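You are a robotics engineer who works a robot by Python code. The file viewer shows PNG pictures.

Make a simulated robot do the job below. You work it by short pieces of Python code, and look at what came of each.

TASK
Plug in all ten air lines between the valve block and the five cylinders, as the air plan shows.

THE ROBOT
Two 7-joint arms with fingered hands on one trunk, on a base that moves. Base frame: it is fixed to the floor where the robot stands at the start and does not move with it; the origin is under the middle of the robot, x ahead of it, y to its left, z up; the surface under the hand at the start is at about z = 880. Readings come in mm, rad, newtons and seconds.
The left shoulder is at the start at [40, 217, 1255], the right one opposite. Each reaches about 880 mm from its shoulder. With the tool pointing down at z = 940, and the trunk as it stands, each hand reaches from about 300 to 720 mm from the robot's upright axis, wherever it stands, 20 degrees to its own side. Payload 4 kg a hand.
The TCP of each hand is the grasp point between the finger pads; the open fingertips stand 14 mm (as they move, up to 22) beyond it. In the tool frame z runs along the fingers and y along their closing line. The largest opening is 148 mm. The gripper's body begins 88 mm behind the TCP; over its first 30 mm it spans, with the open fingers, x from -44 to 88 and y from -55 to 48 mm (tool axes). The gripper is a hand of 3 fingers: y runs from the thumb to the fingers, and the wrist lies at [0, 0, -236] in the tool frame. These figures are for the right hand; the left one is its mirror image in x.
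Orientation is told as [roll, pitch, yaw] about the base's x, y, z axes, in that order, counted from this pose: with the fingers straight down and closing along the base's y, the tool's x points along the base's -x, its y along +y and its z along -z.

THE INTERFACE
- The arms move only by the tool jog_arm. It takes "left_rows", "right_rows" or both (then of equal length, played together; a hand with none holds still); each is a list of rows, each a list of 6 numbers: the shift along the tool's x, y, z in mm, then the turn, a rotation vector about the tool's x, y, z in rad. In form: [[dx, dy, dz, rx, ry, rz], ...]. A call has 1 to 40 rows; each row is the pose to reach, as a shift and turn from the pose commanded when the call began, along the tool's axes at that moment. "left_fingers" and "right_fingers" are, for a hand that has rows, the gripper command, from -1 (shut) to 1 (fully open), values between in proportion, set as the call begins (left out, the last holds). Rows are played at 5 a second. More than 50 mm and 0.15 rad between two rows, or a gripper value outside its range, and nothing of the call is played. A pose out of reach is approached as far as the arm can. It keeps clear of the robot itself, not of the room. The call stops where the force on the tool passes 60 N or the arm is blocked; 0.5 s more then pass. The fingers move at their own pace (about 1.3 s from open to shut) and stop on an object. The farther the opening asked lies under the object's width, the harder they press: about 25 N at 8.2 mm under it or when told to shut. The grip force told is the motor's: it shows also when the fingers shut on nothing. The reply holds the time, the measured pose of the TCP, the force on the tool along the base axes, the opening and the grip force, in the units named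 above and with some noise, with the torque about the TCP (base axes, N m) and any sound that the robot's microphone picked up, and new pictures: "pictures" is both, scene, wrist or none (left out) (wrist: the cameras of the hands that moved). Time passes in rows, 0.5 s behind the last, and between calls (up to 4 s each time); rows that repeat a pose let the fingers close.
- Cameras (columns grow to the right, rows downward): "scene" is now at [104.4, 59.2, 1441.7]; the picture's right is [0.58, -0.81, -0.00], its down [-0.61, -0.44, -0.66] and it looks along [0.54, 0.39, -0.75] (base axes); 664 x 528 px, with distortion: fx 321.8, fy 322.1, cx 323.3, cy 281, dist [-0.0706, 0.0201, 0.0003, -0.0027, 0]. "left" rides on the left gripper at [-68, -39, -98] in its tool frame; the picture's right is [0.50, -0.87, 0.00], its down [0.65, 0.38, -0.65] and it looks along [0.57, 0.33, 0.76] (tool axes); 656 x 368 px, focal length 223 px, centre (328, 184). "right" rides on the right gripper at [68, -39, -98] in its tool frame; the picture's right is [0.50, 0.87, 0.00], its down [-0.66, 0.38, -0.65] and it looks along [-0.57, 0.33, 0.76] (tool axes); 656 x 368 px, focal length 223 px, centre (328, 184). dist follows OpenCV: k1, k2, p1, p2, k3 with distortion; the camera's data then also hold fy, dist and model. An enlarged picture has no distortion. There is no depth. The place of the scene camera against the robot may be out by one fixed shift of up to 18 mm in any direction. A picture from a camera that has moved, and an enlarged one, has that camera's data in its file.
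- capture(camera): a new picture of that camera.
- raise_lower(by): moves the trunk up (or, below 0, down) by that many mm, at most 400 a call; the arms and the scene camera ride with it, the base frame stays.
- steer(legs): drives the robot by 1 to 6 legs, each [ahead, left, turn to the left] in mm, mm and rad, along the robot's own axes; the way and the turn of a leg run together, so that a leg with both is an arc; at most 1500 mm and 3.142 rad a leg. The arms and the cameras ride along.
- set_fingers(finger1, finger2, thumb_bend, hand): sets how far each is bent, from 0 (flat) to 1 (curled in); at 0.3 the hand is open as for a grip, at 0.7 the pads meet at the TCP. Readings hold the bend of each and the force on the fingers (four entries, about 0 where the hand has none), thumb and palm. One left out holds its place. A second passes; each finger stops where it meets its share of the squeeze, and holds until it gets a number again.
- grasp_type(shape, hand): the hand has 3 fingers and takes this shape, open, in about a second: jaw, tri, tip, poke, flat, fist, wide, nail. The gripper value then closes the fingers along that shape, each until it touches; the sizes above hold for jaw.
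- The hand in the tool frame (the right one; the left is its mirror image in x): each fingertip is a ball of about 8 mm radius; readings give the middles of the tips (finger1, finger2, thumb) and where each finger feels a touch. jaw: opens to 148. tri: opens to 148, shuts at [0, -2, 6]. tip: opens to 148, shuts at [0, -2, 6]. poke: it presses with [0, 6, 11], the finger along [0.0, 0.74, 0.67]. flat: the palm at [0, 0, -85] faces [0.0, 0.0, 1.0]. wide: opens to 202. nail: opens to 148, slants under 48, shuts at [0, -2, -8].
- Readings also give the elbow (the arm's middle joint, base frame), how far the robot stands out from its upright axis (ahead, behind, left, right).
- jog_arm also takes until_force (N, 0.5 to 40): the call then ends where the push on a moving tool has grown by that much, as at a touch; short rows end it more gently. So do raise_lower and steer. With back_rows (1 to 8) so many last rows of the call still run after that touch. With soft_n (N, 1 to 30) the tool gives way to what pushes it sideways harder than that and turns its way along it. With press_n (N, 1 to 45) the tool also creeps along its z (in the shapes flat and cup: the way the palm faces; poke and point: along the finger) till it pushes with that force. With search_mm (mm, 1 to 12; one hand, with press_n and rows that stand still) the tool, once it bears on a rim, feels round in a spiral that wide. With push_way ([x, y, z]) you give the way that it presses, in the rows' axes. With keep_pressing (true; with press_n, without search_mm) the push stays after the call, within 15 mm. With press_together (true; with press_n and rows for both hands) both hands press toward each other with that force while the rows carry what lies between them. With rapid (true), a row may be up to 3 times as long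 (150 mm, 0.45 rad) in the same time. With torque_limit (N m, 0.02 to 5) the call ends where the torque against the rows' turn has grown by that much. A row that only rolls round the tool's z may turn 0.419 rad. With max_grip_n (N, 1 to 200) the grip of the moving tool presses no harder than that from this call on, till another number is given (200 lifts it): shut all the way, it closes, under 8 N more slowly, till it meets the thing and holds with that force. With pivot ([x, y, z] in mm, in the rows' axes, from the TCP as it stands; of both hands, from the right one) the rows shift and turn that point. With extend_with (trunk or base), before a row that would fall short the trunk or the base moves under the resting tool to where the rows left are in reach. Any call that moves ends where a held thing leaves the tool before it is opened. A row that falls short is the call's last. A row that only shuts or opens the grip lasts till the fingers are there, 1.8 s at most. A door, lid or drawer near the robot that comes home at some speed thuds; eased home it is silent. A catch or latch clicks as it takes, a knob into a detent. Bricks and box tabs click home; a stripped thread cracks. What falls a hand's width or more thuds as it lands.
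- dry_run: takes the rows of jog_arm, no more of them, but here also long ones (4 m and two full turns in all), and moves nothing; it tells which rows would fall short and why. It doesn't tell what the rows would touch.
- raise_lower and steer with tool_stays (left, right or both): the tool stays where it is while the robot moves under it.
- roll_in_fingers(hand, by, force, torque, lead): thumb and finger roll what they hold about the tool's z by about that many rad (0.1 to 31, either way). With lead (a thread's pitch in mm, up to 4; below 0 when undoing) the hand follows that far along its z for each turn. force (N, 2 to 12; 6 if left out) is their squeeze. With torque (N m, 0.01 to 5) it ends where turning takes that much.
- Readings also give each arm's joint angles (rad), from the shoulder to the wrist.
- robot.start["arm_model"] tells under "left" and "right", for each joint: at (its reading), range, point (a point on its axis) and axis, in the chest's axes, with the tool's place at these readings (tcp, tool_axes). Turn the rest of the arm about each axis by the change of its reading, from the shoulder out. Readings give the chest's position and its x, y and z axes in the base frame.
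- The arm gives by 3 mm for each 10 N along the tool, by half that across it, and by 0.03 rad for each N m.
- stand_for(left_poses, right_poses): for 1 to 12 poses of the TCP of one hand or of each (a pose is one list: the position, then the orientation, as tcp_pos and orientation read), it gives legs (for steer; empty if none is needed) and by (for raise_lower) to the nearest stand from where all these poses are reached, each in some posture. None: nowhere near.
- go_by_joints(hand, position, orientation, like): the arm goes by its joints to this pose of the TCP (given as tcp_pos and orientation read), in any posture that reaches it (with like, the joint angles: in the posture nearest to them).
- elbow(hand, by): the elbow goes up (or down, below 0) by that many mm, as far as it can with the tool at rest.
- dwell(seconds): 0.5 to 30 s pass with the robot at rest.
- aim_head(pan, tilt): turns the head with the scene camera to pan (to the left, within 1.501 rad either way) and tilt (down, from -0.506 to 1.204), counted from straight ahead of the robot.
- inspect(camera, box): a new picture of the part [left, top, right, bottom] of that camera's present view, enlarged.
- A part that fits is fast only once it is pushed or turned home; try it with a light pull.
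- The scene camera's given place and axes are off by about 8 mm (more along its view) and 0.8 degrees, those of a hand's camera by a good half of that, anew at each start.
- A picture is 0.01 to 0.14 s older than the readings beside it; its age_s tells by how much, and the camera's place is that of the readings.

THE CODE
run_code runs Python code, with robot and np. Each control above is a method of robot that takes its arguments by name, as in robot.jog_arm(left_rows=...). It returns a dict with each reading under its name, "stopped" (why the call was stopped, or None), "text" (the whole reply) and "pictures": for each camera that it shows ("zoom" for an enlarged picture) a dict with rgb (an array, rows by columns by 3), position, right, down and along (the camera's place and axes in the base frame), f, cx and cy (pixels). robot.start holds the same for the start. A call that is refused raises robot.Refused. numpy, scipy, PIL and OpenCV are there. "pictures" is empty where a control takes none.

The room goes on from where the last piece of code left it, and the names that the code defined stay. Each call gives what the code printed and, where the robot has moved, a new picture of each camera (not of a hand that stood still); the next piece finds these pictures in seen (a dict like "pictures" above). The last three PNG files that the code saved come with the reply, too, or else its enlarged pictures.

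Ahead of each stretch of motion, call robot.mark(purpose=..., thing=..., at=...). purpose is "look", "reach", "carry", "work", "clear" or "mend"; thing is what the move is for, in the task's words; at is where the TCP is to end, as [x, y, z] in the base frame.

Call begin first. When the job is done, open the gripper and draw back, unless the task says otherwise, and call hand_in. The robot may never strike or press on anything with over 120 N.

Request:
begin()

```text
The code runs in /workdir/runs/start0.
clock: 0.0
left_tcp_pos: [332.9, 401.6, 1185.0]
left_orientation: [-0.001, 0.0, 0.0]
left_ft_force: [-0.6, -0.4, -0.5]
left_wrist_torque: [0.01, 0.0, -0.03]
left_grip_width: 148.0
left_gripper_force: 0.1
left_shape: jaw
left_bend: [0.3, 0.3, 0.3]
left_finger forces: [0.0, 0.0, 0.0, 0.0, 0.0, 0.1]
left_fingertips: [[-70.7, 41.2, 6.7], [71.4, 40.7, 6.3], [0.2, -82.0, 6.8]]
left_joint angles: [-0.084, 2.066, 0.288, 2.094, -1.607, 1.784, -1.531]
left_elbow: [83.2, 530.5, 1433.8]
right_tcp_pos: [383.2, 10.6, 1247.0]
right_orientation: [0.0, 0.0, 0.0]
right_ft_force: [-0.6, -0.2, -0.5]
right_wrist_torque: [0.0, 0.0, -0.04]
right_grip_width: 148.1
right_gripper_force: 0.1
right_shape: jaw
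right_bend: [0.3, 0.3, 0.3]
right_finger forces: [0.0, 0.0, 0.0, 0.0, 0.0, 0.0]
right_fingertips: [[72.1, 41.2, 6.5], [-70.6, 41.4, 5.7], [-0.4, -81.5, 6.0]]
right_joint angles: [1.96, 0.194, -1.295, 1.737, -1.974, 2.313, 2.377]
right_elbow: [374.1, -260.2, 1400.3]
trunk travel left (down, up): [-425.0, 81.0]
robot x, y, heading: [-0.7, -2.9, -0.002]
stands out: [466.0, 276.0, 617.0, 317.0]
chest position: [4.1, 1.2, 1254.1]
chest axes: [[1.0, 0.0, -0.0035], [0.0, 1.0, -0.0018], [0.0035, 0.0018, 1.0]]
head pan, tilt: [0.621, 0.843]
at 0 s; pictures: scene, right, left
```

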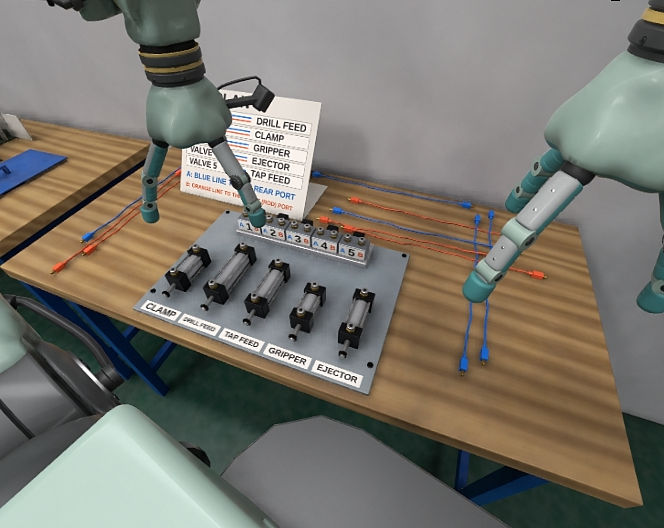

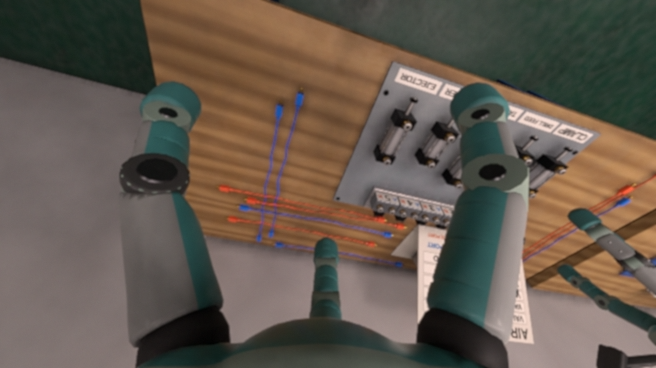

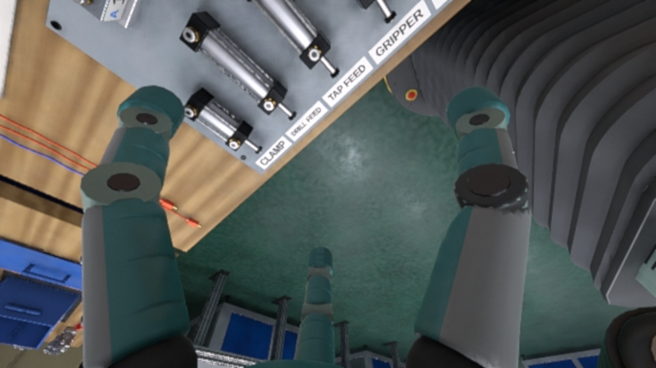

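```python
import json
s=robot.start
print(s.keys())
for k,v in s['pictures'].items():
    print(k,{a:b for a,b in v.items() if a!='rgb'})
print(s['arm_model'])
from PIL import Image
def save(p,name):
    Image.fromarray(np.asarray(p['rgb'],dtype=np.uint8)).save(name)
Z={}
for n,b in [('plan',[170,80,340,230]),('plate',[130,200,420,400]),('rl',[300,160,560,390])]:
    r=robot.inspect(camera='scene',box=b)
    Z[n]=r['pictures']['zoom']
    print({a:b for a,b in Z[n].items() if a!='rgb'}, Z[n]['rgb'].shape)
```

```text
dict_keys(['stopped', 'text', 'clock', 'left_tcp_pos', 'left_orientation', 'left_ft_force', 'left_wrist_torque', 'left_grip_width', 'left_gripper_force', 'left_shape', 'left_bend', 'left_finger forces', 'left_fingertips', 'left_joint angles', 'left_elbow', 'right_tcp_pos', 'right_orientation', 'right_ft_force', 'right_wrist_torque', 'right_grip_width', 'right_gripper_force', 'right_shape', 'right_bend', 'right_finger forces', 'right_fingertips', 'right_joint angles', 'right_elbow', 'trunk travel left (down, up)', 'robot x, y, heading', 'stands out', 'chest position', 'chest axes', 'head pan, tilt', 'pictures', 'arm_model'])
scene {'position': array([ 104.4,   59.2, 1441.7]), 'right': array([ 5.815e-01, -8.135e-01, -6.000e-04]), 'down': array([-0.6101, -0.4357, -0.6618]), 'along': array([ 0.5381,  0.3852, -0.7497]), 'f': 321.8, 'cx': 323.3, 'cy': 281.0, 'fy': 322.1, 'dist': array([-0.0706,  0.0201,  0.0003, -0.0027,  0.    ]), 'model': 'radial', 'age_s': 0.046}
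right {'position': array([ 315.1,  -28.9, 1344.4]), 'right': array([-4.999e-01,  8.660e-01, -8.000e-04]), 'down': array([0.6561, 0.3794, 0.6523]), 'along': array([ 0.5653,  0.3257, -0.7579]), 'f': 223.4, 'cx': 328.0, 'cy': 184.0, 'age_s': 0.043}
left {'position': array([ 402.5,  361.3, 1282.2]), 'right': array([-0.499 , -0.8666,  0.0027]), 'down': array([-0.6548,  0.3792,  0.6537]), 'along': array([-0.5675,  0.3245, -0.7568]), 'f': 223.4, 'cx': 328.0, 'cy': 184.0, 'age_s': 0.024}
{'left': {'at': [-0.08343, 2.0663, 0.2885, 2.09457, -1.60745, 1.78338, -1.53135], 'range': [[-1.15192, 2.96706], [-0.40143, 2.56563], [-2.56563, 2.56563], [0.03491, 2.51327], [-2.86234, 2.86234], [-2.86234, 2.86234], [-3.00197, 3.00197]], 'point': [[35.6, 144.2, 1.2], [35.6, 214.3, 1.3], [39.7, 310.6, 53.4], [78.8, 531.2, 180.2], [167.8, 502.6, 187.3], [323.8, 397.4, 170.6], [324.2, 397.5, 115.6]], 'axis': [[0.0, -1.0, -0.0018], [0.9968, 0.0001, -0.0799], [-0.038, -0.8789, -0.4755], [0.2162, 0.4573, -0.8626], [-0.8258, 0.557, 0.0883], [0.0308, 0.864, 0.5026], [-0.0062, -0.0026, 1.0]], 'slides': [False, False, False, False, False, False, False], 'tcp': [325.3, 398.0, -65.1], 'tool_axes': [[-1.0, -0.0003, -0.0062], [-0.0003, 1.0, 0.0026], [0.0062, 0.0026, -1.0]]}, 'right': {'at': [1.95931, 0.19408, -1.29451, 1.7359, -1.97309, 2.31221, 2.37714], 'range': [[-1.15192, 2.96706], [-0.40143, 2.56563], [-2.56563, 2.56563], [0.03491, 2.51327], [-2.86234, 2.86234], [-2.86234, 2.86234], [-3.00197, 3.00197]], 'point': [[35.6, -148.7, 0.7], [35.6, -218.8, 0.6], [134.9, -240.0, 41.6], [368.8, -261.1, 147.1], [388.6, -176.7, 182.8], [373.0, 5.1, 231.7], [373.4, 5.3, 176.7]], 'axis': [[0.0, -1.0, -0.0018], [0.3821, 0.0017, -0.9241], [0.9067, -0.1936, 0.3746], [-0.4163, -0.2692, 0.8685], [-0.0826, 0.9624, 0.2587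], [-0.6217, 0.6013, -0.502], [0.0059, 0.0031, -1.0]], 'slides': [False, False, False, False, False, False, False], 'tcp': [374.4, 5.8, -4.0], 'tool_axes': [[-1.0, 0.0005, -0.0059], [0.0005, 1.0, 0.0031], [0.0059, 0.0031, -1.0]]}}
{'position': array([ 104.4,   59.2, 1441.7]), 'right': array([ 5.815e-01, -8.135e-01, -6.000e-04]), 'down': array([-0.6101, -0.4357, -0.6618]), 'along': array([ 0.5381,  0.3852, -0.7497]), 'f': 1072.0, 'cx': 566.5, 'cy': 693.6, 'age_s': 0.046} (524, 664, 3)
{'position': array([ 104.4,   59.2, 1441.7]), 'right': array([ 5.815e-01, -8.135e-01, -6.000e-04]), 'down': array([-0.6101, -0.4357, -0.6618]), 'along': array([ 0.5381,  0.3852, -0.7497]), 'f': 719.5, 'cx': 443.6, 'cy': 217.7, 'age_s': 0.046} (524, 664, 3)
{'position': array([ 104.4,   59.2, 1441.7]), 'right': array([ 5.815e-01, -8.135e-01, -6.000e-04]), 'down': array([-0.6101, -0.4357, -0.6618]), 'along': array([ 0.5381,  0.3852, -0.7497]), 'f': 700.1, 'cx': 86.7, 'cy': 275.6, 'age_s': 0.046} (524, 664, 3)
at 0 s; pictures: 002_zoom.png, 003_zoom.png, 004_zoom.png
```

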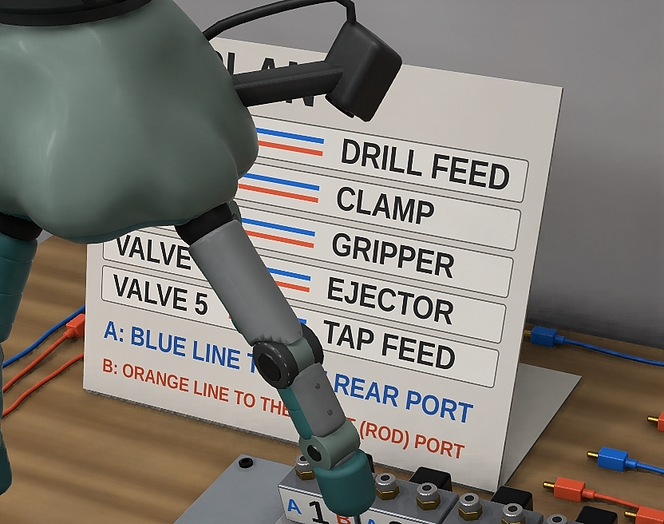

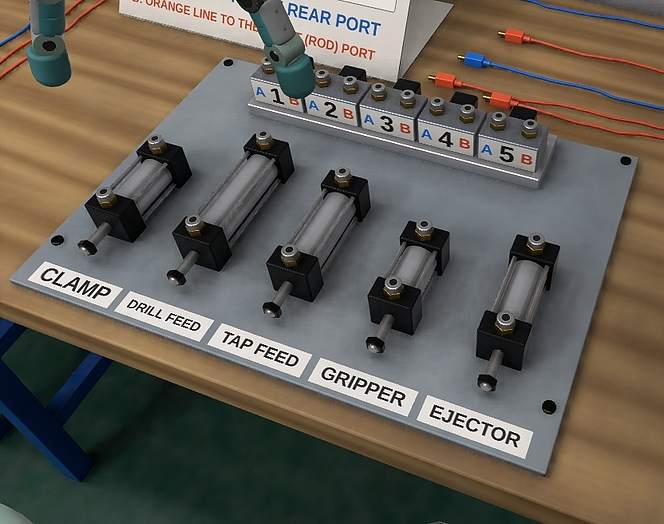

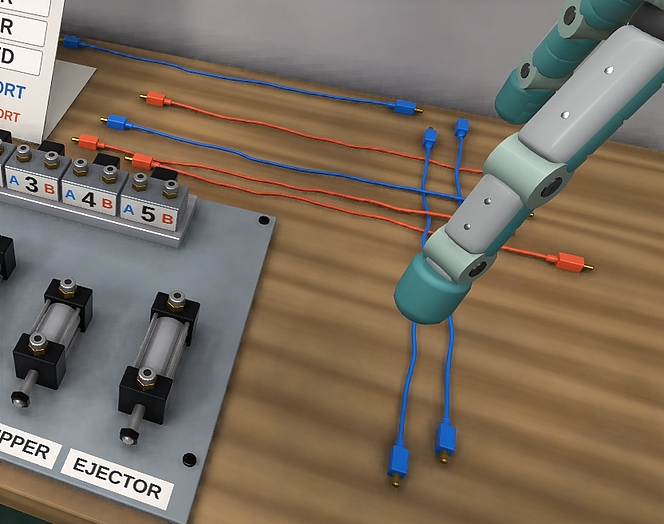

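```python
for n,c,b in [('p1','scene',[440,325,510,385]),('left','scene',[30,150,200,290]),('planr','right',[400,210,560,360])]:
    r=robot.inspect(camera=c,box=b)
    Z[n]=r['pictures']['zoom']
    print({a:b for a,b in Z[n].items() if a!='rgb'}, Z[n]['rgb'].shape)
```

```text
{'position': array([ 104.4,   59.2, 1441.7]), 'right': array([ 5.815e-01, -8.135e-01, -6.000e-04]), 'down': array([-0.6101, -0.4357, -0.6618]), 'along': array([ 0.5381,  0.3852, -0.7497]), 'f': 2681.6, 'cx': -966.3, 'cy': -370.6, 'age_s': 0.046} (524, 664, 3)
{'position': array([ 104.4,   59.2, 1441.7]), 'right': array([ 5.815e-01, -8.135e-01, -6.000e-04]), 'down': array([-0.6101, -0.4357, -0.6618]), 'along': array([ 0.5381,  0.3852, -0.7497]), 'f': 1147.1, 'cx': 1100.7, 'cy': 490.4, 'age_s': 0.046} (524, 664, 3)
{'position': array([ 315.1,  -28.9, 1344.4]), 'right': array([-4.999e-01,  8.660e-01, -8.000e-04]), 'down': array([0.6561, 0.3794, 0.6523]), 'along': array([ 0.5653,  0.3257, -0.7579]), 'f': 548.0, 'cx': -44.9, 'cy': -63.8, 'age_s': 0.043} (368, 656, 3)
at 0 s; pictures: 005_zoom.png, 006_zoom.png, 007_zoom.png
```

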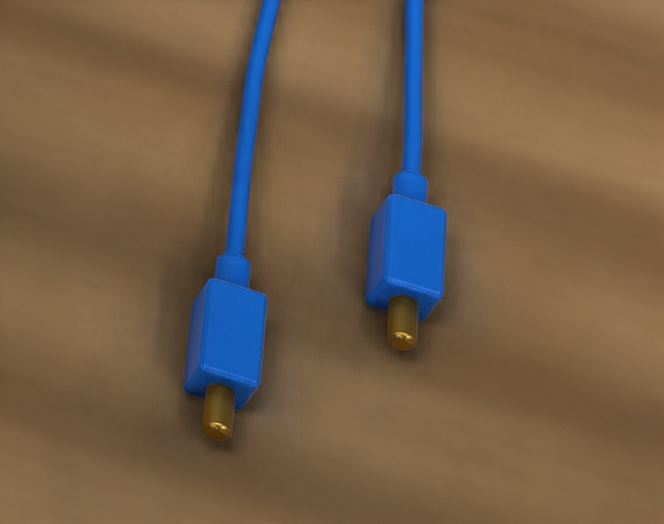

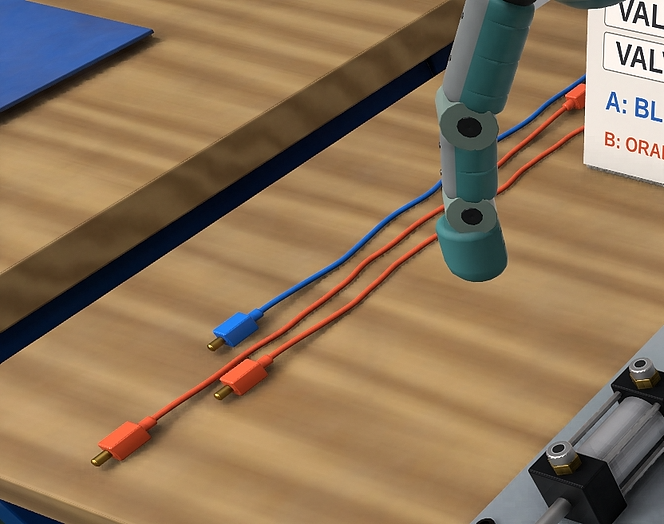

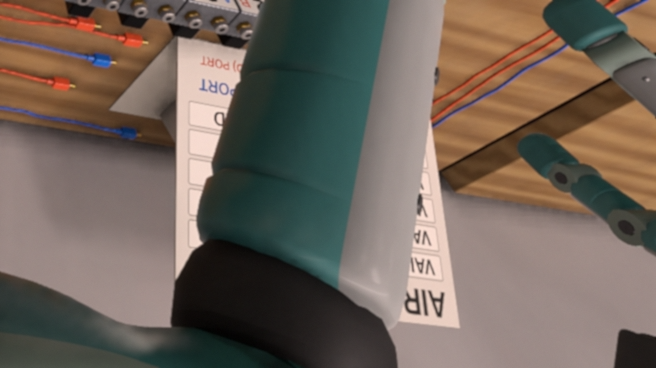

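```python
for n,c,b in [('v1','scene',[230,195,310,255]),('v2','scene',[300,195,390,270]),('c1','scene',[280,270,390,365])]:
    r=robot.inspect(camera=c,box=b)
    Z[n]=r['pictures']['zoom']
    print({a:b for a,b in Z[n].items() if a!='rgb'}, Z[n]['rgb'].shape)
```

```text
{'position': array([ 104.4,   59.2, 1441.7]), 'right': array([ 5.815e-01, -8.135e-01, -6.000e-04]), 'down': array([-0.6101, -0.4357, -0.6618]), 'along': array([ 0.5381,  0.3852, -0.7497]), 'f': 2646.5, 'cx': 773.4, 'cy': 725.1, 'age_s': 0.046} (524, 664, 3)
{'position': array([ 104.4,   59.2, 1441.7]), 'right': array([ 5.815e-01, -8.135e-01, -6.000e-04]), 'down': array([-0.6101, -0.4357, -0.6618]), 'along': array([ 0.5381,  0.3852, -0.7497]), 'f': 2226.0, 'cx': 179.4, 'cy': 599.7, 'age_s': 0.046} (524, 664, 3)
{'position': array([ 104.4,   59.2, 1441.7]), 'right': array([ 5.815e-01, -8.135e-01, -6.000e-04]), 'down': array([-0.6101, -0.4357, -0.6618]), 'along': array([ 0.5381,  0.3852, -0.7497]), 'f': 1762.0, 'cx': 266.3, 'cy': 60.2, 'age_s': 0.046} (524, 664, 3)
at 0 s; pictures: 008_zoom.png, 009_zoom.png, 010_zoom.png
```

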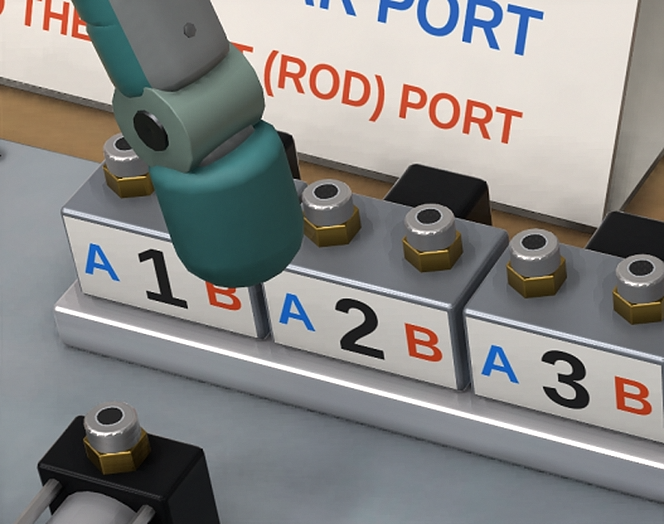

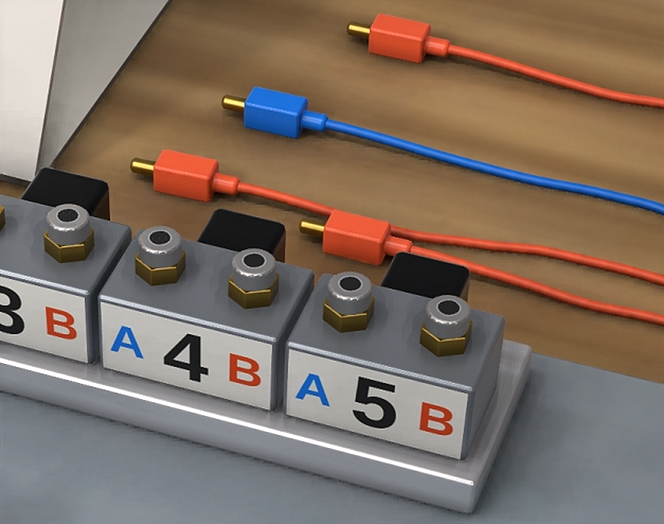

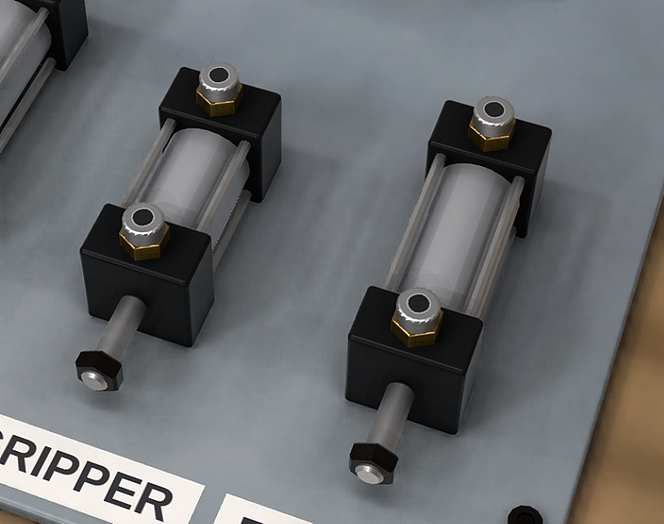

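```python
import time, cv2
def ray(p,u,v):
    if 'dist' in p and p.get('dist') is not None:
        K=np.array([[p['f'],0,p['cx']],[0,p.get('fy',p['f']),p['cy']],[0,0,1.]])
        x,y=cv2.undistortPoints(np.array([[[u,v]]],float),K,np.array(p['dist'],float))[0,0]
    else:
        x=(u-p['cx'])/p['f']; y=(v-p['cy'])/p['f']
    d=x*np.array(p['right'])+y*np.array(p['down'])+np.array(p['along'])
    return np.array(p['position'],float), d/np.linalg.norm(d)
def atz(p,u,v,z):
    o,d=ray(p,u,v); return o+d*(z-o[2])/d[2]
def proj(p,X):
    X=np.atleast_2d(X)-np.array(p['position'])
    c=np.stack([X@np.array(p['right']),X@np.array(p['down']),X@np.array(p['along'])],1)
    if p.get('dist') is not None:
        K=np.array([[p['f'],0,p['cx']],[0,p.get('fy',p['f']),p['cy']],[0,0,1.]])
        return cv2.projectPoints(c,np.zeros(3),np.zeros(3),K,np.array(p['dist'],float))[0][:,0]
    return np.stack([p['cx']+p['f']*c[:,0]/c[:,2],p['cy']+p['f']*c[:,1]/c[:,2]],1)
def tri(obs):
    A=np.zeros((3,3));b=np.zeros(3);R=[]
    for p,u,v in obs:
        o,d=ray(p,u,v);M=np.eye(3)-np.outer(d,d);A+=M;b+=M@o;R.append((o,M))
    X=np.linalg.solve(A,b)
    return X,[round(float(np.linalg.norm(M@(X-o))),1) for o,M in R]
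np.set_printoptions(precision=2,suppress=True,linewidth=160)
S0=s['pictures']['scene'];R0=s['pictures']['right'];L0=s['pictures']['left']
for n,uv in dict(tabFL=(2,267),tabFR=(641,505),tabBR=(578,222),plFL=(133,308),plFR=(369,394),plBR=(410,254),plBL=(226,209),signL=(180,191),signR=(303,221)).items():
    print(n,atz(S0,*uv,880))
print('plate FR',tri([(S0,369,394),(R0,393,62)]))
print('plate BR',tri([(S0,410,254),(R0,334,200)]))
print('plate FL',tri([(S0,133,308),(L0,264,171)]))
print('blue plug',tri([(S0,464,363),(R0,300,100)]))
for n,k,uv in [('5B','v2',(448,307)),('5A','v2',(350,283)),('4B','v2',(254,260)),('4A','v2',(160,237)),('3B','v2',(68,215)),('3A','v1',(534,241)),('2B','v1',(429,216)),('2A','v1',(327,191))]:
    print(n,atz(Z[k],*uv,940))
for n,uv in dict(cR=(155,137),cF=(103,194),dR=(264,135),dF=(193,221),tR=(343,173),tF=(289,249),gR=(424,225),gF=(393,283),eR=(536,238),eF=(506,317)).items():
    print(n,atz(Z['plate'],*uv,930))
for uv in [(209,280),(268,295),(261,385),(199,367),(217,430),(233,258)]:
    print(uv,atz(Z['p1'],*uv,894))
```

```text
tabFL [  71.85 1040.53  880.  ]
tabFR [ 421.47 -304.17  880.  ]
tabBR [1130.86 -127.62  880.  ]
plFL [198.95 643.35 880.  ]
plFR [335.79 124.06 880.  ]
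plBR [709.45 221.95 880.  ]
plBL [570.9  743.26 880.  ]
signL [553.31 936.24 880.  ]
signR [656.46 523.88 880.  ]
plate FR (array([340.27, 126.55, 871.84]), [1.8, 1.8])
plate BR (array([714.97, 222.64, 872.34]), [2.2, 2.2])
plate FL (array([201.1 , 648.76, 871.29]), [2.7, 2.7])
blue plug (array([488.04,   4.67, 888.98]), [0.3, 0.3])
5B [625.58 319.86 940.  ]
5A [616.72 353.71 940.  ]
4B [607.62 387.44 940.  ]
4A [598.74 421.32 940.  ]
3B [589.63 455.01 940.  ]
3A [580.97 488.99 940.  ]
2B [571.82 522.66 940.  ]
2A [563.02 556.27 940.  ]
cR [387.28 635.42 930.  ]
cF [303.37 611.01 930.  ]
dR [456.23 544.2  930.  ]
dF [330.67 512.43 930.  ]
tR [461.69 439.1  930.  ]
tF [358.56 414.89 930.  ]
gR [453.52 331.79 930.  ]
gF [383.62 313.79 930.  ]
eR [500.98 237.95 930.  ]
eF [411.22 214.04 930.  ]
(209, 280) [492.35  12.85 894.  ]
(268, 295) [496.39   0.86 894.  ]
(261, 385) [474.23  -5.07 894.  ]
(199, 367) [470.5   7.4 894. ]
(217, 430) [458.46  -0.83 894.  ]
(233, 258) [500.85  10.33 894.  ]
at 0 s; pictures: none, as the robot has not moved
```

```python
th=np.radians(14.6)
RT=np.array([[np.cos(th),-np.sin(th),0],[np.sin(th),np.cos(th),0],[0,0,1]])
def T(p): return RT.T@np.array(p)
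for n,uv in dict(b1a=(72,42),b1b=(405,107),o1a=(155,99),b2a=(117,122),o2a=(87,142),o3a=(141,161),o3b=(570,262),b3a=(429,139),b3b=(399,461),b4a=(462,128),b4b=(446,439)).items():
    print(n,T(atz(Z['rl'],*uv,887)))
for n,uv in dict(b5=(237,328),o4=(125,440),o5=(245,376),o4b=(577,96)).items():
    print(n,T(atz(Z['left'],*uv,887)))
for n,uv in dict(tabFL=(2,267),tabFR=(641,505),tabBR=(578,222),plFL=(133,308),plFR=(369,394),plBR=(410,254),plBL=(226,209),signL=(180,191),signR=(303,221),foot=(327,187)).items():
    print(n,T(atz(S0,*uv,880)))
for n,c,b in [('rl2','right',[200,160,420,290]),('lh','scene',[120,110,290,245]),('rh','scene',[440,130,664,320])]:
    r=robot.inspect(camera=c,box=b)
    Z[n]=r['pictures']['zoom']
```

```text
b1a [1001.13  393.98  887.  ]
b1b [1007.33  -84.49  887.  ]
o1a [905.28 234.25 887.  ]
b2a [838.02 265.39 887.  ]
o2a [784.71 287.08 887.  ]
o3a [773.36 211.32 887.  ]
o3b [ 776.79 -271.72  887.  ]
b3a [ 946.23 -118.4   887.  ]
b3b [ 470.83 -119.13  887.  ]
b4a [ 985.65 -157.1   887.  ]
b4b [ 507.2  -155.86  887.  ]
b5 [494.74 858.64 887.  ]
o4 [381.21 834.52 887.  ]
o5 [457.62 810.7  887.  ]
o4b [854.96 834.02 887.  ]
tabFL [331.82 988.82 880.  ]
tabFR [ 331.19 -400.59  880.  ]
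tabBR [1062.17 -408.55  880.  ]
plFL [354.69 572.42 880.  ]
plFR [356.22  35.41 880.  ]
plBR [742.49  35.95 880.  ]
plBL [739.82 575.36 880.  ]
signL [771.44 766.53 880.  ]
signR [767.32 341.49 880.  ]
foot [953.1  339.22 880.  ]
at 0 s; pictures: 011_zoom.png, 012_zoom.png, 013_zoom.png
```

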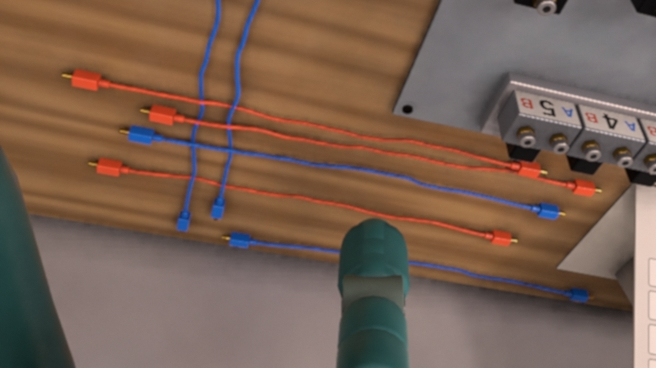

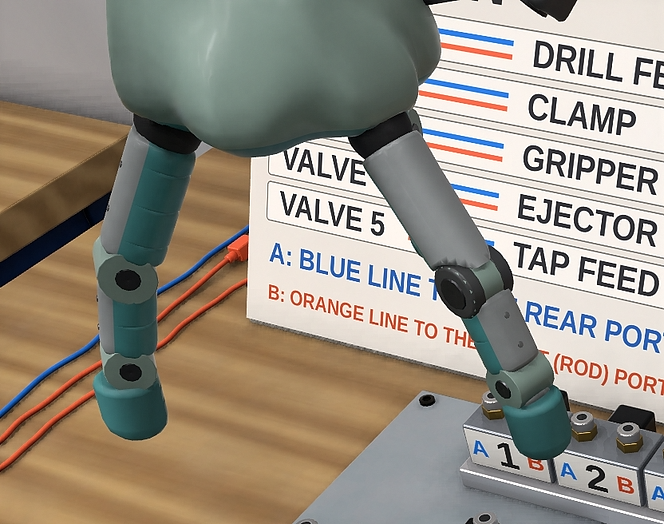

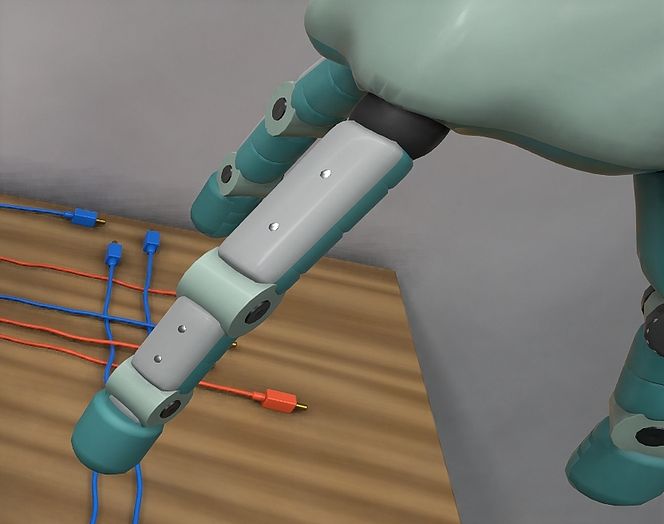

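```python
for n,c,b in [('cross','scene',[450,195,530,265]),('base','scene',[150,330,664,528]),('col','left',[340,0,656,368])]:
    r=robot.inspect(camera=c,box=b)
    Z[n]=r['pictures']['zoom']
print([m for m in dir(robot) if not m.startswith('_')])
```

```text
['Refused', 'start']
at 0 s; pictures: 014_zoom.png, 015_zoom.png, 016_zoom.png
```

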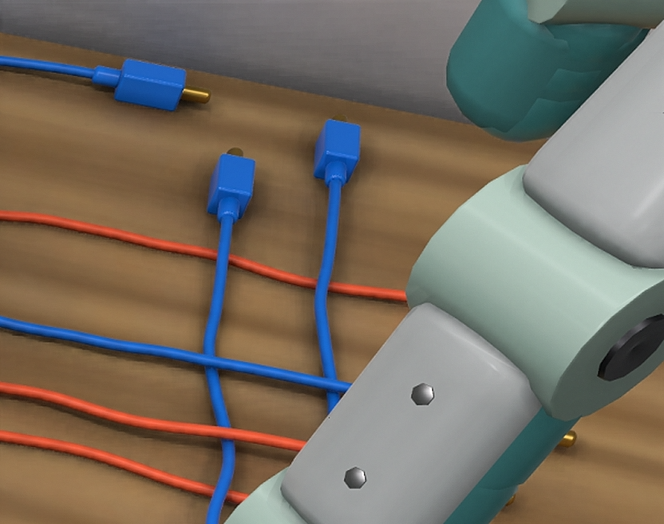

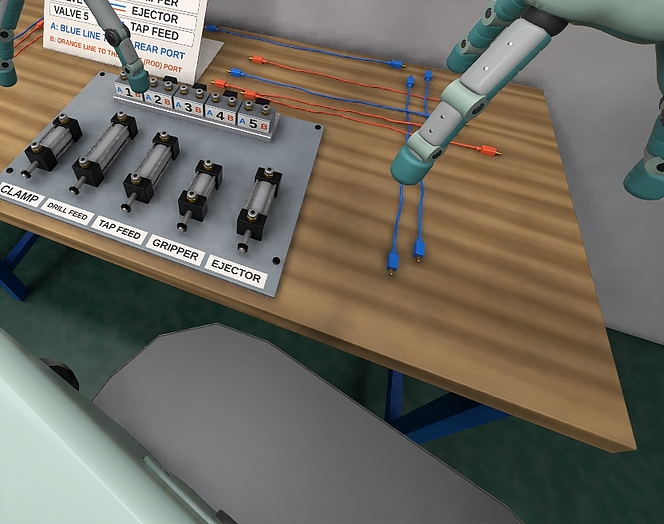

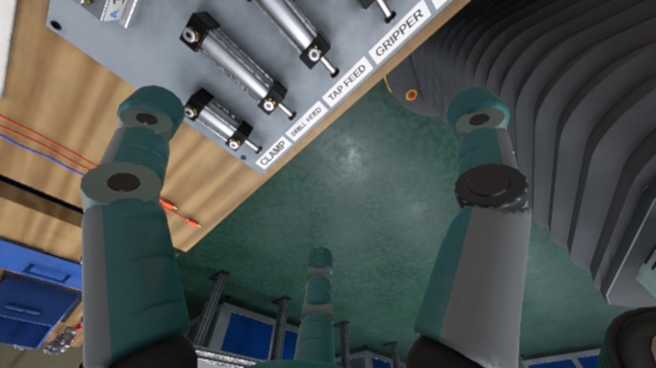

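```python
pts=[(95,402),(152,342),(163,335),(219,323),(262,335),(490,498),(516,514)]
for z in (1100,1000,900,800):
    print(z,[tuple(np.round(atz(Z['base'],*uv,z)[:2])) for uv in pts])
# left camera silhouette rays of bellows
for uv in [(440,110),(530,160),(535,240),(580,290),(610,300),(400,70),(410,95)]:
    o,d=ray(L0,*uv); print(uv,d,[tuple(np.round(atz(L0,*uv,z)[:2])) for z in (1100,1000,900,700,500,300)])
im=np.asarray(L0['rgb']).astype(float)
im=(255*(im/255)**0.6).astype(np.uint8)
Image.fromarray(im).resize((1312,736),Image.LANCZOS).save('L0b.png')
Image.fromarray(np.asarray(S0['rgb'])).resize((1328,1056),Image.LANCZOS).save('S0b.png')
```

```text
1100 [(np.float64(96.0), np.float64(168.0)), (np.float64(153.0), np.float64(162.0)), (np.float64(162.0), np.float64(158.0)), (np.float64(197.0), np.float64(126.0)), (np.float64(210.0), np.float64(91.0)), (np.float64(210.0), np.float64(-85.0)), (np.float64(211.0), np.float64(-100.0))]
1000 [(np.float64(94.0), np.float64(200.0)), (np.float64(167.0), np.float64(192.0)), (np.float64(179.0), np.float64(187.0)), (np.float64(225.0), np.float64(146.0)), (np.float64(241.0), np.float64(100.0)), (np.float64(241.0), np.float64(-127.0)), (np.float64(243.0), np.float64(-147.0))]
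900 [(np.float64(91.0), np.float64(232.0)), (np.float64(181.0), np.float64(222.0)), (np.float64(196.0), np.float64(216.0)), (np.float64(252.0), np.float64(165.0)), (np.float64(272.0), np.float64(110.0)), (np.float64(272.0), np.float64(-169.0)), (np.float64(274.0), np.float64(-193.0))]
800 [(np.float64(89.0), np.float64(264.0)), (np.float64(196.0), np.float64(252.0)), (np.float64(213.0), np.float64(245.0)), (np.float64(279.0), np.float64(185.0)), (np.float64(303.0), np.float64(119.0)), (np.float64(303.0), np.float64(-211.0)), (np.float64(306.0), np.float64(-240.0))]
(440, 110) [-0.51 -0.2  -0.83] [(np.float64(290.0), np.float64(317.0)), (np.float64(228.0), np.float64(293.0)), (np.float64(166.0), np.float64(269.0)), (np.float64(43.0), np.float64(220.0)), (np.float64(-81.0), np.float64(172.0)), (np.float64(-205.0), np.float64(123.0))]
(530, 160) [-0.7  -0.37 -0.61] [(np.float64(193.0), np.float64(251.0)), (np.float64(78.0), np.float64(190.0)), (np.float64(-37.0), np.float64(130.0)), (np.float64(-267.0), np.float64(8.0)), (np.float64(-497.0), np.float64(-113.0)), (np.float64(-727.0), np.float64(-234.0))]
(535, 240) [-0.86 -0.28 -0.43] [(np.float64(34.0), np.float64(243.0)), (np.float64(-168.0), np.float64(178.0)), (np.float64(-370.0), np.float64(113.0)), (np.float64(-775.0), np.float64(-17.0)), (np.float64(-1179.0), np.float64(-147.0)), (np.float64(-1584.0), np.float64(-277.0))]
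(580, 290) [-0.91 -0.3  -0.28] [(np.float64(-189.0), np.float64(167.0)), (np.float64(-514.0), np.float64(60.0)), (np.float64(-839.0), np.float64(-46.0)), (np.float64(-1489.0), np.float64(-260.0)), (np.float64(-2139.0), np.float64(-473.0)), (np.float64(-2788.0), np.float64(-686.0))]
(610, 300) [-0.91 -0.34 -0.24] [(np.float64(-274.0), np.float64(109.0)), (np.float64(-646.0), np.float64(-29.0)), (np.float64(-1017.0), np.float64(-167.0)), (np.float64(-1760.0), np.float64(-444.0)), (np.float64(-2502.0), np.float64(-721.0)), (np.float64(-3245.0), np.float64(-997.0))]
(400, 70) [-0.34 -0.13 -0.93] [(np.float64(337.0), np.float64(336.0)), (np.float64(300.0), np.float64(323.0)), (np.float64(264.0), np.float64(309.0)), (np.float64(192.0), np.float64(282.0)), (np.float64(120.0), np.float64(255.0)), (np.float64(47.0), np.float64(228.0))]
(410, 95) [-0.43 -0.13 -0.89] [(np.float64(315.0), np.float64(335.0)), (np.float64(266.0), np.float64(321.0)), (np.float64(218.0), np.float64(307.0)), (np.float64(122.0), np.float64(278.0)), (np.float64(26.0), np.float64(250.0)), (np.float64(-71.0), np.float64(221.0))]
at 0 s; pictures: L0b.png, S0b.png
```

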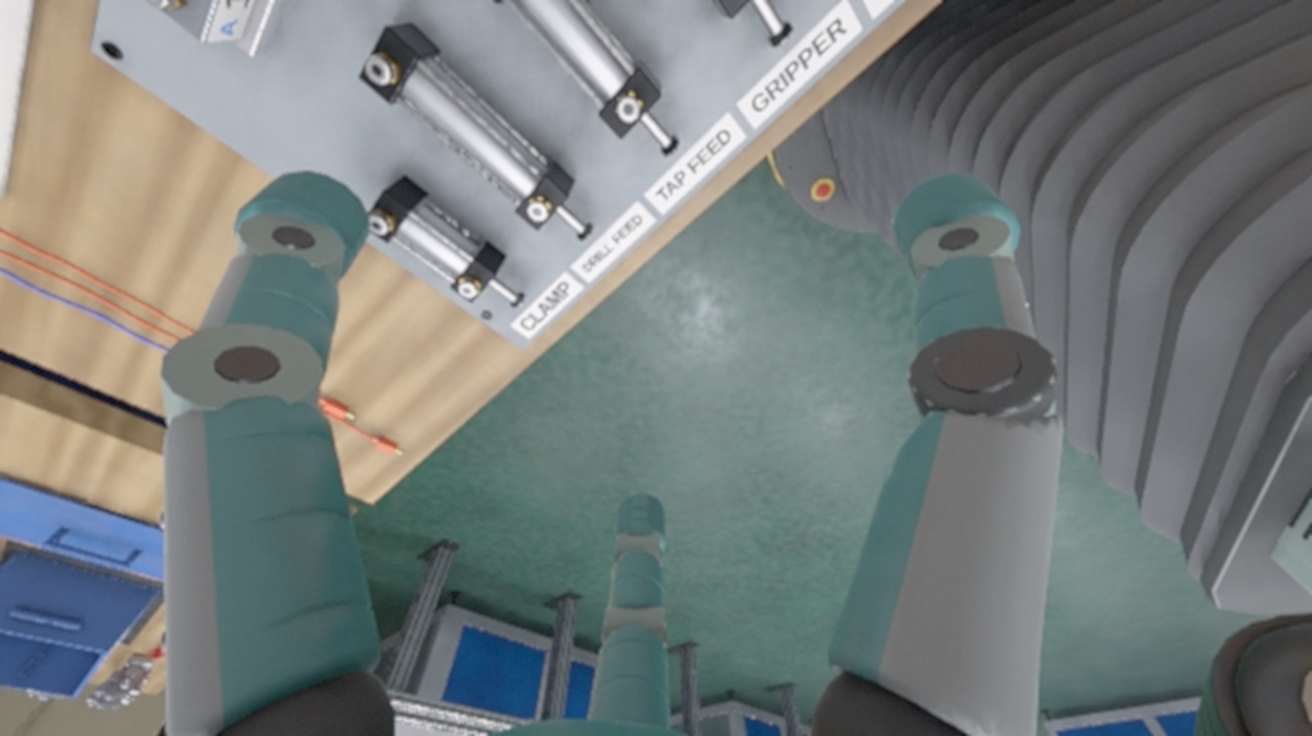

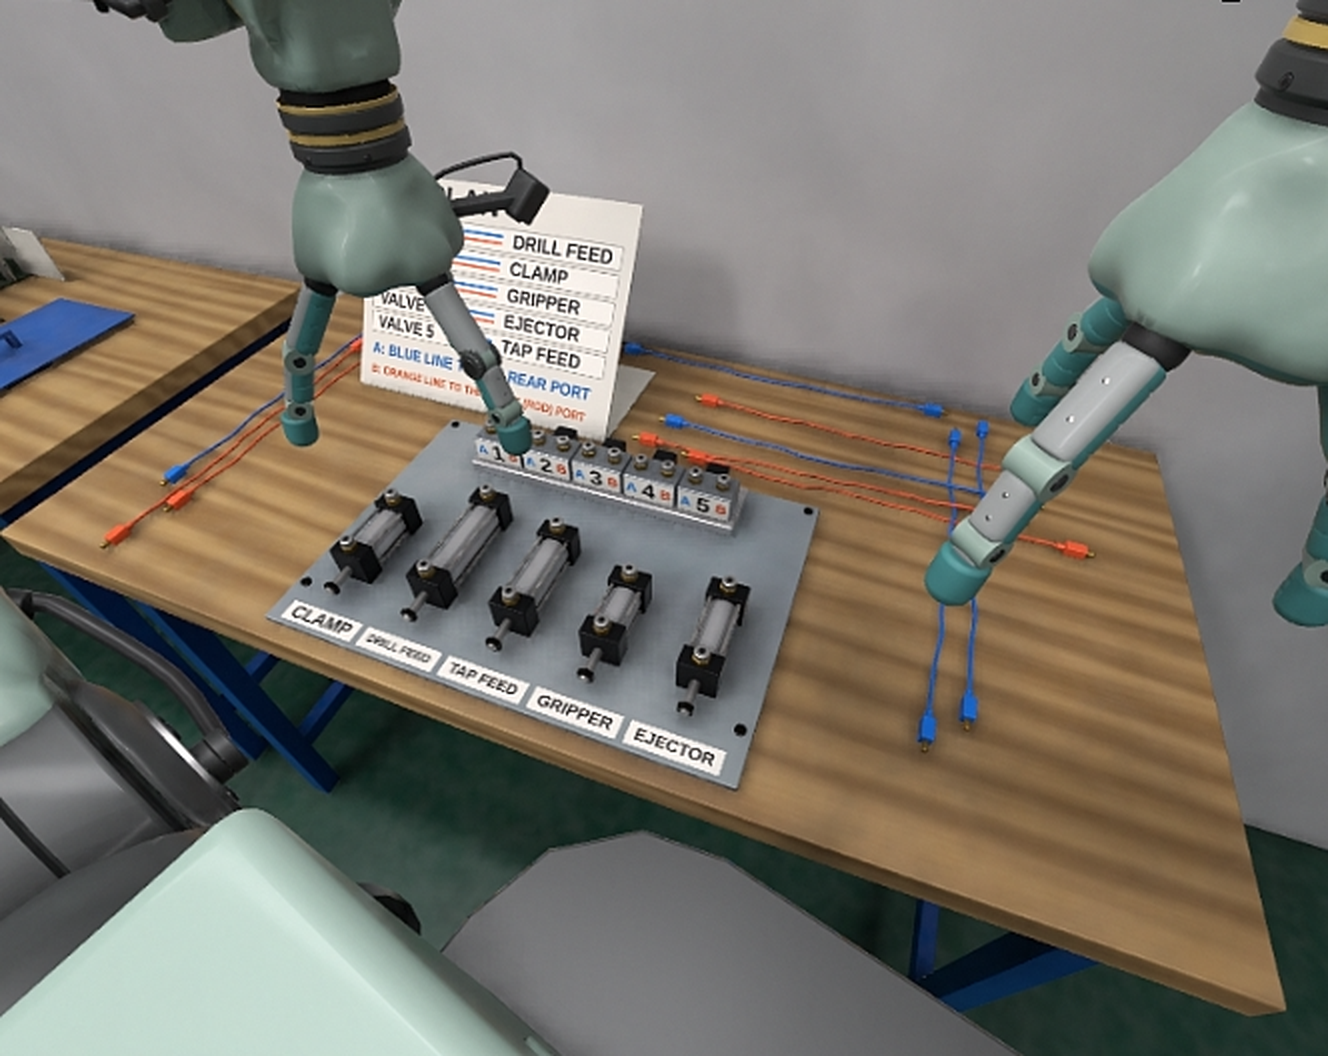

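```python
for uv in [(1213,596),(1260,490),(1305,385),(1200,575),(1143,512),(1140,420),(1104,470),(1100,350),(1070,430),(1070,290)]:
    print(uv,[tuple(np.round(atz(L0,uv[0]/2,uv[1]/2,z)[:2]).tolist()) for z in (1100,1070,1040,1000,950,900)])
print('leg L foot',T(atz(S0,165,396,0)), 'base corner', [atz(L0,392,92,z) for z in (200,300)],[atz(L0,412,113,z) for z in (200,300)])
print('leg R',[T(atz(S0,466,491,z)) for z in (0,200,400)],[T(atz(S0,540,480,z)) for z in (0,200,400,600)])
from scipy.spatial.transform import Rotation as Ro
AM=s['arm_model']
def fk(h,q,all=False):
    m=AM[h];R=np.eye(3);t=np.zeros(3);P=[];A=[]
    for i in range(7):
        a=np.array(m['axis'][i]);a=a/np.linalg.norm(a);p=np.array(m['point'][i])
        P.append(R@p+t);A.append(R@a)
        Ri=Ro.from_rotvec(a*(q[i]-m['at'][i])).as_matrix()
        t=R@(p-Ri@p)+t;R=R@Ri
    pos=R@np.array(m['tcp'])+t;Rt=R@np.array(m['tool_axes']).T
    return (pos,Rt,np.array(P),np.array(A)) if all else (pos,Rt)
for h in ('left','right'):
    p,R=fk(h,s[h+'_joint angles']);C=np.array(s['chest axes']).T
    print(h,C@p+np.array(s['chest position']),s[h+'_tcp_pos'])
    m=AM[h];A=np.array(m['axis']);print([round(float(np.degrees(np.arccos(A[i]@A[i+1]))),1) for i in range(6)])
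```

```text
(1213, 596) [(-259.0, 117.0), (-368.0, 77.0), (-476.0, 37.0), (-622.0, -17.0), (-803.0, -84.0), (-985.0, -151.0)]
(1260, 490) [(-48.0, 126.0), (-122.0, 87.0), (-196.0, 48.0), (-295.0, -4.0), (-419.0, -68.0), (-543.0, -133.0)]
(1305, 385) [(73.0, 131.0), (19.0, 93.0), (-36.0, 55.0), (-108.0, 5.0), (-199.0, -58.0), (-289.0, -122.0)]
(1200, 575) [(-195.0, 137.0), (-294.0, 100.0), (-392.0, 63.0), (-523.0, 14.0), (-687.0, -48.0), (-851.0, -109.0)]
(1143, 512) [(-41.0, 194.0), (-114.0, 167.0), (-187.0, 139.0), (-285.0, 103.0), (-406.0, 57.0), (-528.0, 11.0)]
(1140, 420) [(84.0, 208.0), (32.0, 183.0), (-21.0, 158.0), (-91.0, 124.0), (-178.0, 82.0), (-265.0, 40.0)]
(1104, 470) [(36.0, 223.0), (-25.0, 201.0), (-85.0, 178.0), (-165.0, 148.0), (-266.0, 110.0), (-367.0, 72.0)]
(1100, 350) [(160.0, 232.0), (121.0, 211.0), (81.0, 190.0), (28.0, 162.0), (-39.0, 126.0), (-105.0, 91.0)]
(1070, 430) [(95.0, 244.0), (44.0, 225.0), (-7.0, 206.0), (-74.0, 180.0), (-159.0, 148.0), (-243.0, 116.0)]
(1070, 290) [(210.0, 247.0), (179.0, 228.0), (147.0, 209.0), (105.0, 184.0), (52.0, 153.0), (-0.0, 122.0)]
leg L foot [382.38 915.42   0.  ] base corner [array([-62.79, 276.93, 200.  ]), array([-19.8 , 284.73, 300.  ])] [array([-211.89,  224.43,  200.  ]), array([-155.12,  237.08,  300.  ])]
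leg R [array([ 486.22, -423.65,    0.  ]), array([ 434.85, -360.58,  200.  ]), array([ 383.49, -297.52,  400.  ])] [array([ 624.62, -705.03,    0.  ]), array([ 554.05, -602.92,  200.  ]), array([ 483.49, -500.82,  400.  ]), array([ 412.92, -398.72,  600.  ])]
left [ 329.    399.15 1186.88] [332.9, 401.6, 1185.0]
[90.0, 90.0, 90.0, 90.0, 60.0, 60.0]
right [ 378.4     6.79 1248.75] [383.2, 10.6, 1247.0]
[90.0, 90.0, 90.0, 90.0, 60.0, 60.0]
at 0 s; pictures: none, as the robot has not moved
```

```python
def rotz(a): return Ro.from_euler('z',a).as_matrix()
def ori2R(o): return Ro.from_euler('xyz',o).as_matrix()@np.diag([-1.,1,-1])
def R2ori(R): return Ro.from_matrix(R@np.diag([-1.,1,-1])).as_euler('xyz')
def graspR(psi,theta):
    # thumb on top; psi azimuth of pin direction; theta tilt from straight down toward the pin
    a=np.array([np.cos(psi),np.sin(psi),0]);u=np.array([0,0,1.])
    z=np.sin(theta)*a-np.cos(theta)*u; y=-(np.cos(theta)*a+np.sin(theta)*u)
    return np.stack([np.cross(y,z),y,z],1)
def ik(h,pos,R,q0,it=80):
    rg=np.array(AM[h]['range']);q=np.array(q0,float)
    for k in range(it):
        p,Rt,P,A=fk(h,q,True)
        e=np.r_[(pos-p)/300,Ro.from_matrix(R@Rt.T).as_rotvec()]
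        if np.linalg.norm(e)<1e-3: return q,True
        J=np.vstack([np.cross(A,p-P).T/300,A.T])
        dq=J.T@np.linalg.solve(J@J.T+1e-3*np.eye(6),e)
        dq*=min(1,0.4/np.abs(dq).max())
        q=np.clip(q+dq,rg[:,0],rg[:,1])
    return q,False
def best(h,stand,pT,RTl,n=12,seed=0):
    X,Y,hd,zc=stand;C=rotz(hd);pos=C.T@(np.array(pT)-[X,Y,zc]);R=C.T@RTl
    rg=np.array(AM[h]['range']);rs=np.random.RandomState(seed);out=[]
    for i in range(n):
        q,ok=ik(h,pos,R,rs.uniform(rg[:,0],rg[:,1])*0.8)
        if ok:
            P=fk(h,q,True)[2]; el=C@P[3]+[X,Y,zc]
            out.append((min((q-rg[:,0]).min(),(rg[:,1]-q).min()),q,el))
    out.sort(key=lambda x:-x[0]);return out
d=np.radians
tests=[('o2L',(785,287,890),90,50),('o1L',(905,234,890),90,50),('b2L',(838,265,890),90,50),('b1R',(1007,-84,890),-70,50),('o3R',(777,-272,890),-90,50),('o1R',(905,-245,890),-90,50),('b3F',(946,-118,890),0,50),('b3N',(471,-119,890),180,50),('5B+',(686,152,960),90,-40),('5B-',(686,152,960),-90,-40),('2A+',(686,397,960),90,-40),('tapF',(451,309,950),-90,-40),('ejF',(452,104,950),-90,-40),('ejF',(452,104,950),90,-40)]
t0=time.time()
for st in [(140,30,d(90),1255),(105,60,d(60),1255)]:
    print(st)
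    for n,p,psi,t in tests:
        o=best('right',st,p,graspR(d(psi),d(t)),n=8)
        print(n,len(o),*( (round(o[0][0],2),o[0][1],o[0][2].round()) if o else ()))
print(time.time()-t0)
```

```text
(140, 30, np.float64(1.5707963267948966), 1255)
o2L 5 0.64 [-0.49  0.54  1.11  1.68 -2.23  1.48 -1.27] [570. -63. 986.]
o1L 4 0.68 [-0.47  0.79  1.24  1.06 -2.11  1.6  -1.73] [ 639.  -32. 1040.]
b2L 5 0.66 [-0.49  0.64  1.18  1.45 -2.16  1.53 -1.45] [ 598.  -53. 1005.]
b1R 4 0.68 [ 0.36  0.94  1.88  0.71 -1.02 -1.35 -1.55] [ 670.  126. 1072.]
o3R 3 0.64 [-0.36  0.37  1.81  1.6   0.19 -2.22 -1.19] [517. -55. 948.]
o1R 5 0.78 [-0.37  0.75  1.76  0.95  0.   -1.94 -1.13] [ 629.  -28. 1026.]
b3F 5 0.07 [ 0.36  0.81  2.5   1.6   0.43 -1.62  2.43] [ 634.  128. 1022.]
b3N 2 0.05 [ 0.3   1.66 -2.52  1.99  0.33  0.81  1.94] [ 724.   38. 1261.]
5B+ 8 0.51 [ 0.81  0.14  1.3   1.94 -0.74 -2.35  1.95] [ 438.  331. 1015.]
5B- 3 0.27 [ 1.5   0.92  2.02  2.2  -0.25 -2.6  -2.11] [ 665.  265. 1230.]
2A+ 7 0.59 [ 1.53  0.19  1.98  1.    0.14  1.87 -1.63] [ 456.  418. 1232.]
tapF 0
ejF 0
ejF 0
(105, 60, np.float64(1.0471975511965976), 1255)
o2L 5 0.84 [ 0.19  0.87  0.04  1.4  -2.02  1.2  -1.16] [ 592.  -95. 1031.]
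o1L 5 0.54 [ 0.66  0.95 -0.23  0.57 -1.79  1.4  -1.83] [ 644.  -28. 1100.]
b2L 4 0.99 [ 1.02  1.26 -1.57  1.13 -0.56  0.66 -1.67] [ 665.  -84. 1182.]
b1R 0
o3R 5 0.82 [ 0.27  0.45  1.22  1.49 -0.28 -2.04 -1.37] [520. -28. 954.]
o1R 3 0.57 [ 0.8   0.76  1.41  0.61 -1.11 -1.52 -1.26] [ 637.    1. 1088.]
b3F 6 0.44 [-0.72  1.    0.64  1.52  0.66 -0.93 -1.87] [ 535. -265. 1100.]
b3N 7 0.55 [ 0.95  0.31  2.01  1.96 -1.03 -2.22 -0.67] [ 565.  146. 1047.]
5B+ 7 0.18 [ 1.81 -0.12  2.38  1.54  0.01  1.11 -1.41] [ 473.  304. 1321.]
5B- 5 0.46 [-0.1   0.64  0.74  2.05  1.98 -2.18  0.18] [ 512. -139.  973.]
2A+ 0
tapF 0
ejF 0
ejF 2 0.0 [ 1.9   0.54 -2.57  2.28 -1.6   1.38  0.41] [ 619.  166. 1336.]
5.815356254577637
at 0 s; pictures: none, as the robot has not moved
```

```python
import numba
```

```text
Traceback (most recent call last):
  File "code10", line 2, in <module>
    import numba
ModuleNotFoundError: No module named 'numba'
at 0 s; pictures: none, as the robot has not moved
```

```python
def rod(a,t):
    K=np.array([[0,-a[2],a[1]],[a[2],0,-a[0]],[-a[1],a[0],0]]);return np.eye(3)+np.sin(t)*K+(1-np.cos(t))*K@K
_M={h:(np.array(AM[h]['axis'])/np.linalg.norm(AM[h]['axis'],axis=1)[:,None],np.array(AM[h]['point']),np.array(AM[h]['at']),np.array(AM[h]['tcp']),Ro.from_matrix(np.array(AM[h]['tool_axes']).T).as_matrix()) for h in AM}
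def fk(h,q,all=False):
    ax,pt,at,tcp,TA=_M[h];R=np.eye(3);t=np.zeros(3);P=np.zeros((7,3));A=np.zeros((7,3))
    for i in range(7):
        P[i]=R@pt[i]+t;A[i]=R@ax[i];Ri=rod(ax[i],q[i]-at[i]);t=R@(pt[i]-Ri@pt[i])+t;R=R@Ri
    return (R@tcp+t,R@TA,P,A) if all else (R@tcp+t,R@TA)
def best(h,stand,pT,RTl,n=12,seed=0,minel=1020):
    X,Y,hd,zc=stand;C=rotz(hd);pos=C.T@(np.array(pT)-[X,Y,zc]);R=C.T@RTl
    rg=np.array(AM[h]['range']);rs=np.random.RandomState(seed);out=[]
    for i in range(n):
        q0=np.array([rs.uniform(0,2),rs.uniform(.3,2),rs.uniform(-1.3,.6),rs.uniform(.8,2.2),rs.uniform(-2.5,2.5),rs.uniform(-2.5,2.5),rs.uniform(-2.5,2.5)])
        q,ok=ik(h,pos,R,q0,50)
        if ok:
            P=fk(h,q,True)[2]; el=C@P[3]+[X,Y,zc]
            if el[2]>minel: out.append((min((q-rg[:,0]).min(),(rg[:,1]-q).min()),q,el))
    out.sort(key=lambda x:-x[0]);return out
t0=time.time()
st=(88,30,d(45),1255)
for n,p,psi,t in tests[:8]:
    o=best('right',st,p,graspR(d(psi),d(t)),n=10)
    print(n,len(o),*( (round(o[0][0],2),o[0][1],o[0][2].round()) if o else ()))
for n,p in dict(v5B=(686,152,960),v3A=(686,327,960),v2A=(686,397,960),tapF=(451,309,950),tapR=(557,309,950),gF=(450,207,950),ejF=(452,104,950),ejR=(545,104,950)).items():
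    row=[]
    for psi in range(-180,180,45):
        o=best('right',st,p,graspR(d(psi),d(-35)),n=8); row.append(f"{psi}:{o[0][0]:.2f}" if o else f"{psi}: -- ")
    print(n,*row)
print(time.time()-t0)
```

```text
o2L 8 0.95 [ 0.94  0.76 -1.04  0.99 -1.5   0.9  -1.24] [ 601.  -95. 1102.]
o1L 0
b2L 9 0.51 [ 1.03  0.64 -0.95  0.54 -1.47  1.14 -1.65] [ 602.  -46. 1114.]
b1R 0
o3R 2 0.16 [ 0.37  1.06 -0.41  1.29  2.42  2.7   1.04] [ 555. -254. 1089.]
o1R 0
b3F 5 1.16 [ 0.35  1.2  -0.59  1.35  0.66 -0.93 -1.66] [ 557. -284. 1125.]
b3N 9 0.27 [ 0.61  1.47 -1.28  1.85 -1.56  1.68 -2.73] [ 554. -323. 1206.]
v5B -180:0.34 -135:0.39 -90:0.69 -45:1.09 0:0.51 45:0.49 90:0.38 135:0.00
v3A -180:0.41 -135:0.81 -90:1.04 -45:0.68 0: --  45: --  90: --  135:0.26
v2A -180:0.52 -135:0.91 -90:0.90 -45: --  0: --  45: --  90: --  135: -- 
tapF -180:0.10 -135:0.28 -90:0.29 -45:0.64 0:0.69 45:0.06 90:0.35 135:0.34
tapR -180:0.02 -135:0.43 -90:0.55 -45:0.81 0:0.78 45:0.08 90:0.39 135:0.20
gF -180:0.22 -135: --  -90:0.02 -45:0.36 0:0.62 45:0.10 90:0.52 135: -- 
ejF -180: --  -135: --  -90: --  -45:0.19 0:0.47 45:0.30 90:0.35 135:0.00
ejR -180: --  -135: --  -90:0.14 -45:0.51 0:0.59 45:0.15 90:0.44 135:0.00
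13.29369592666626
at 0 s; pictures: none, as the robot has not moved
```

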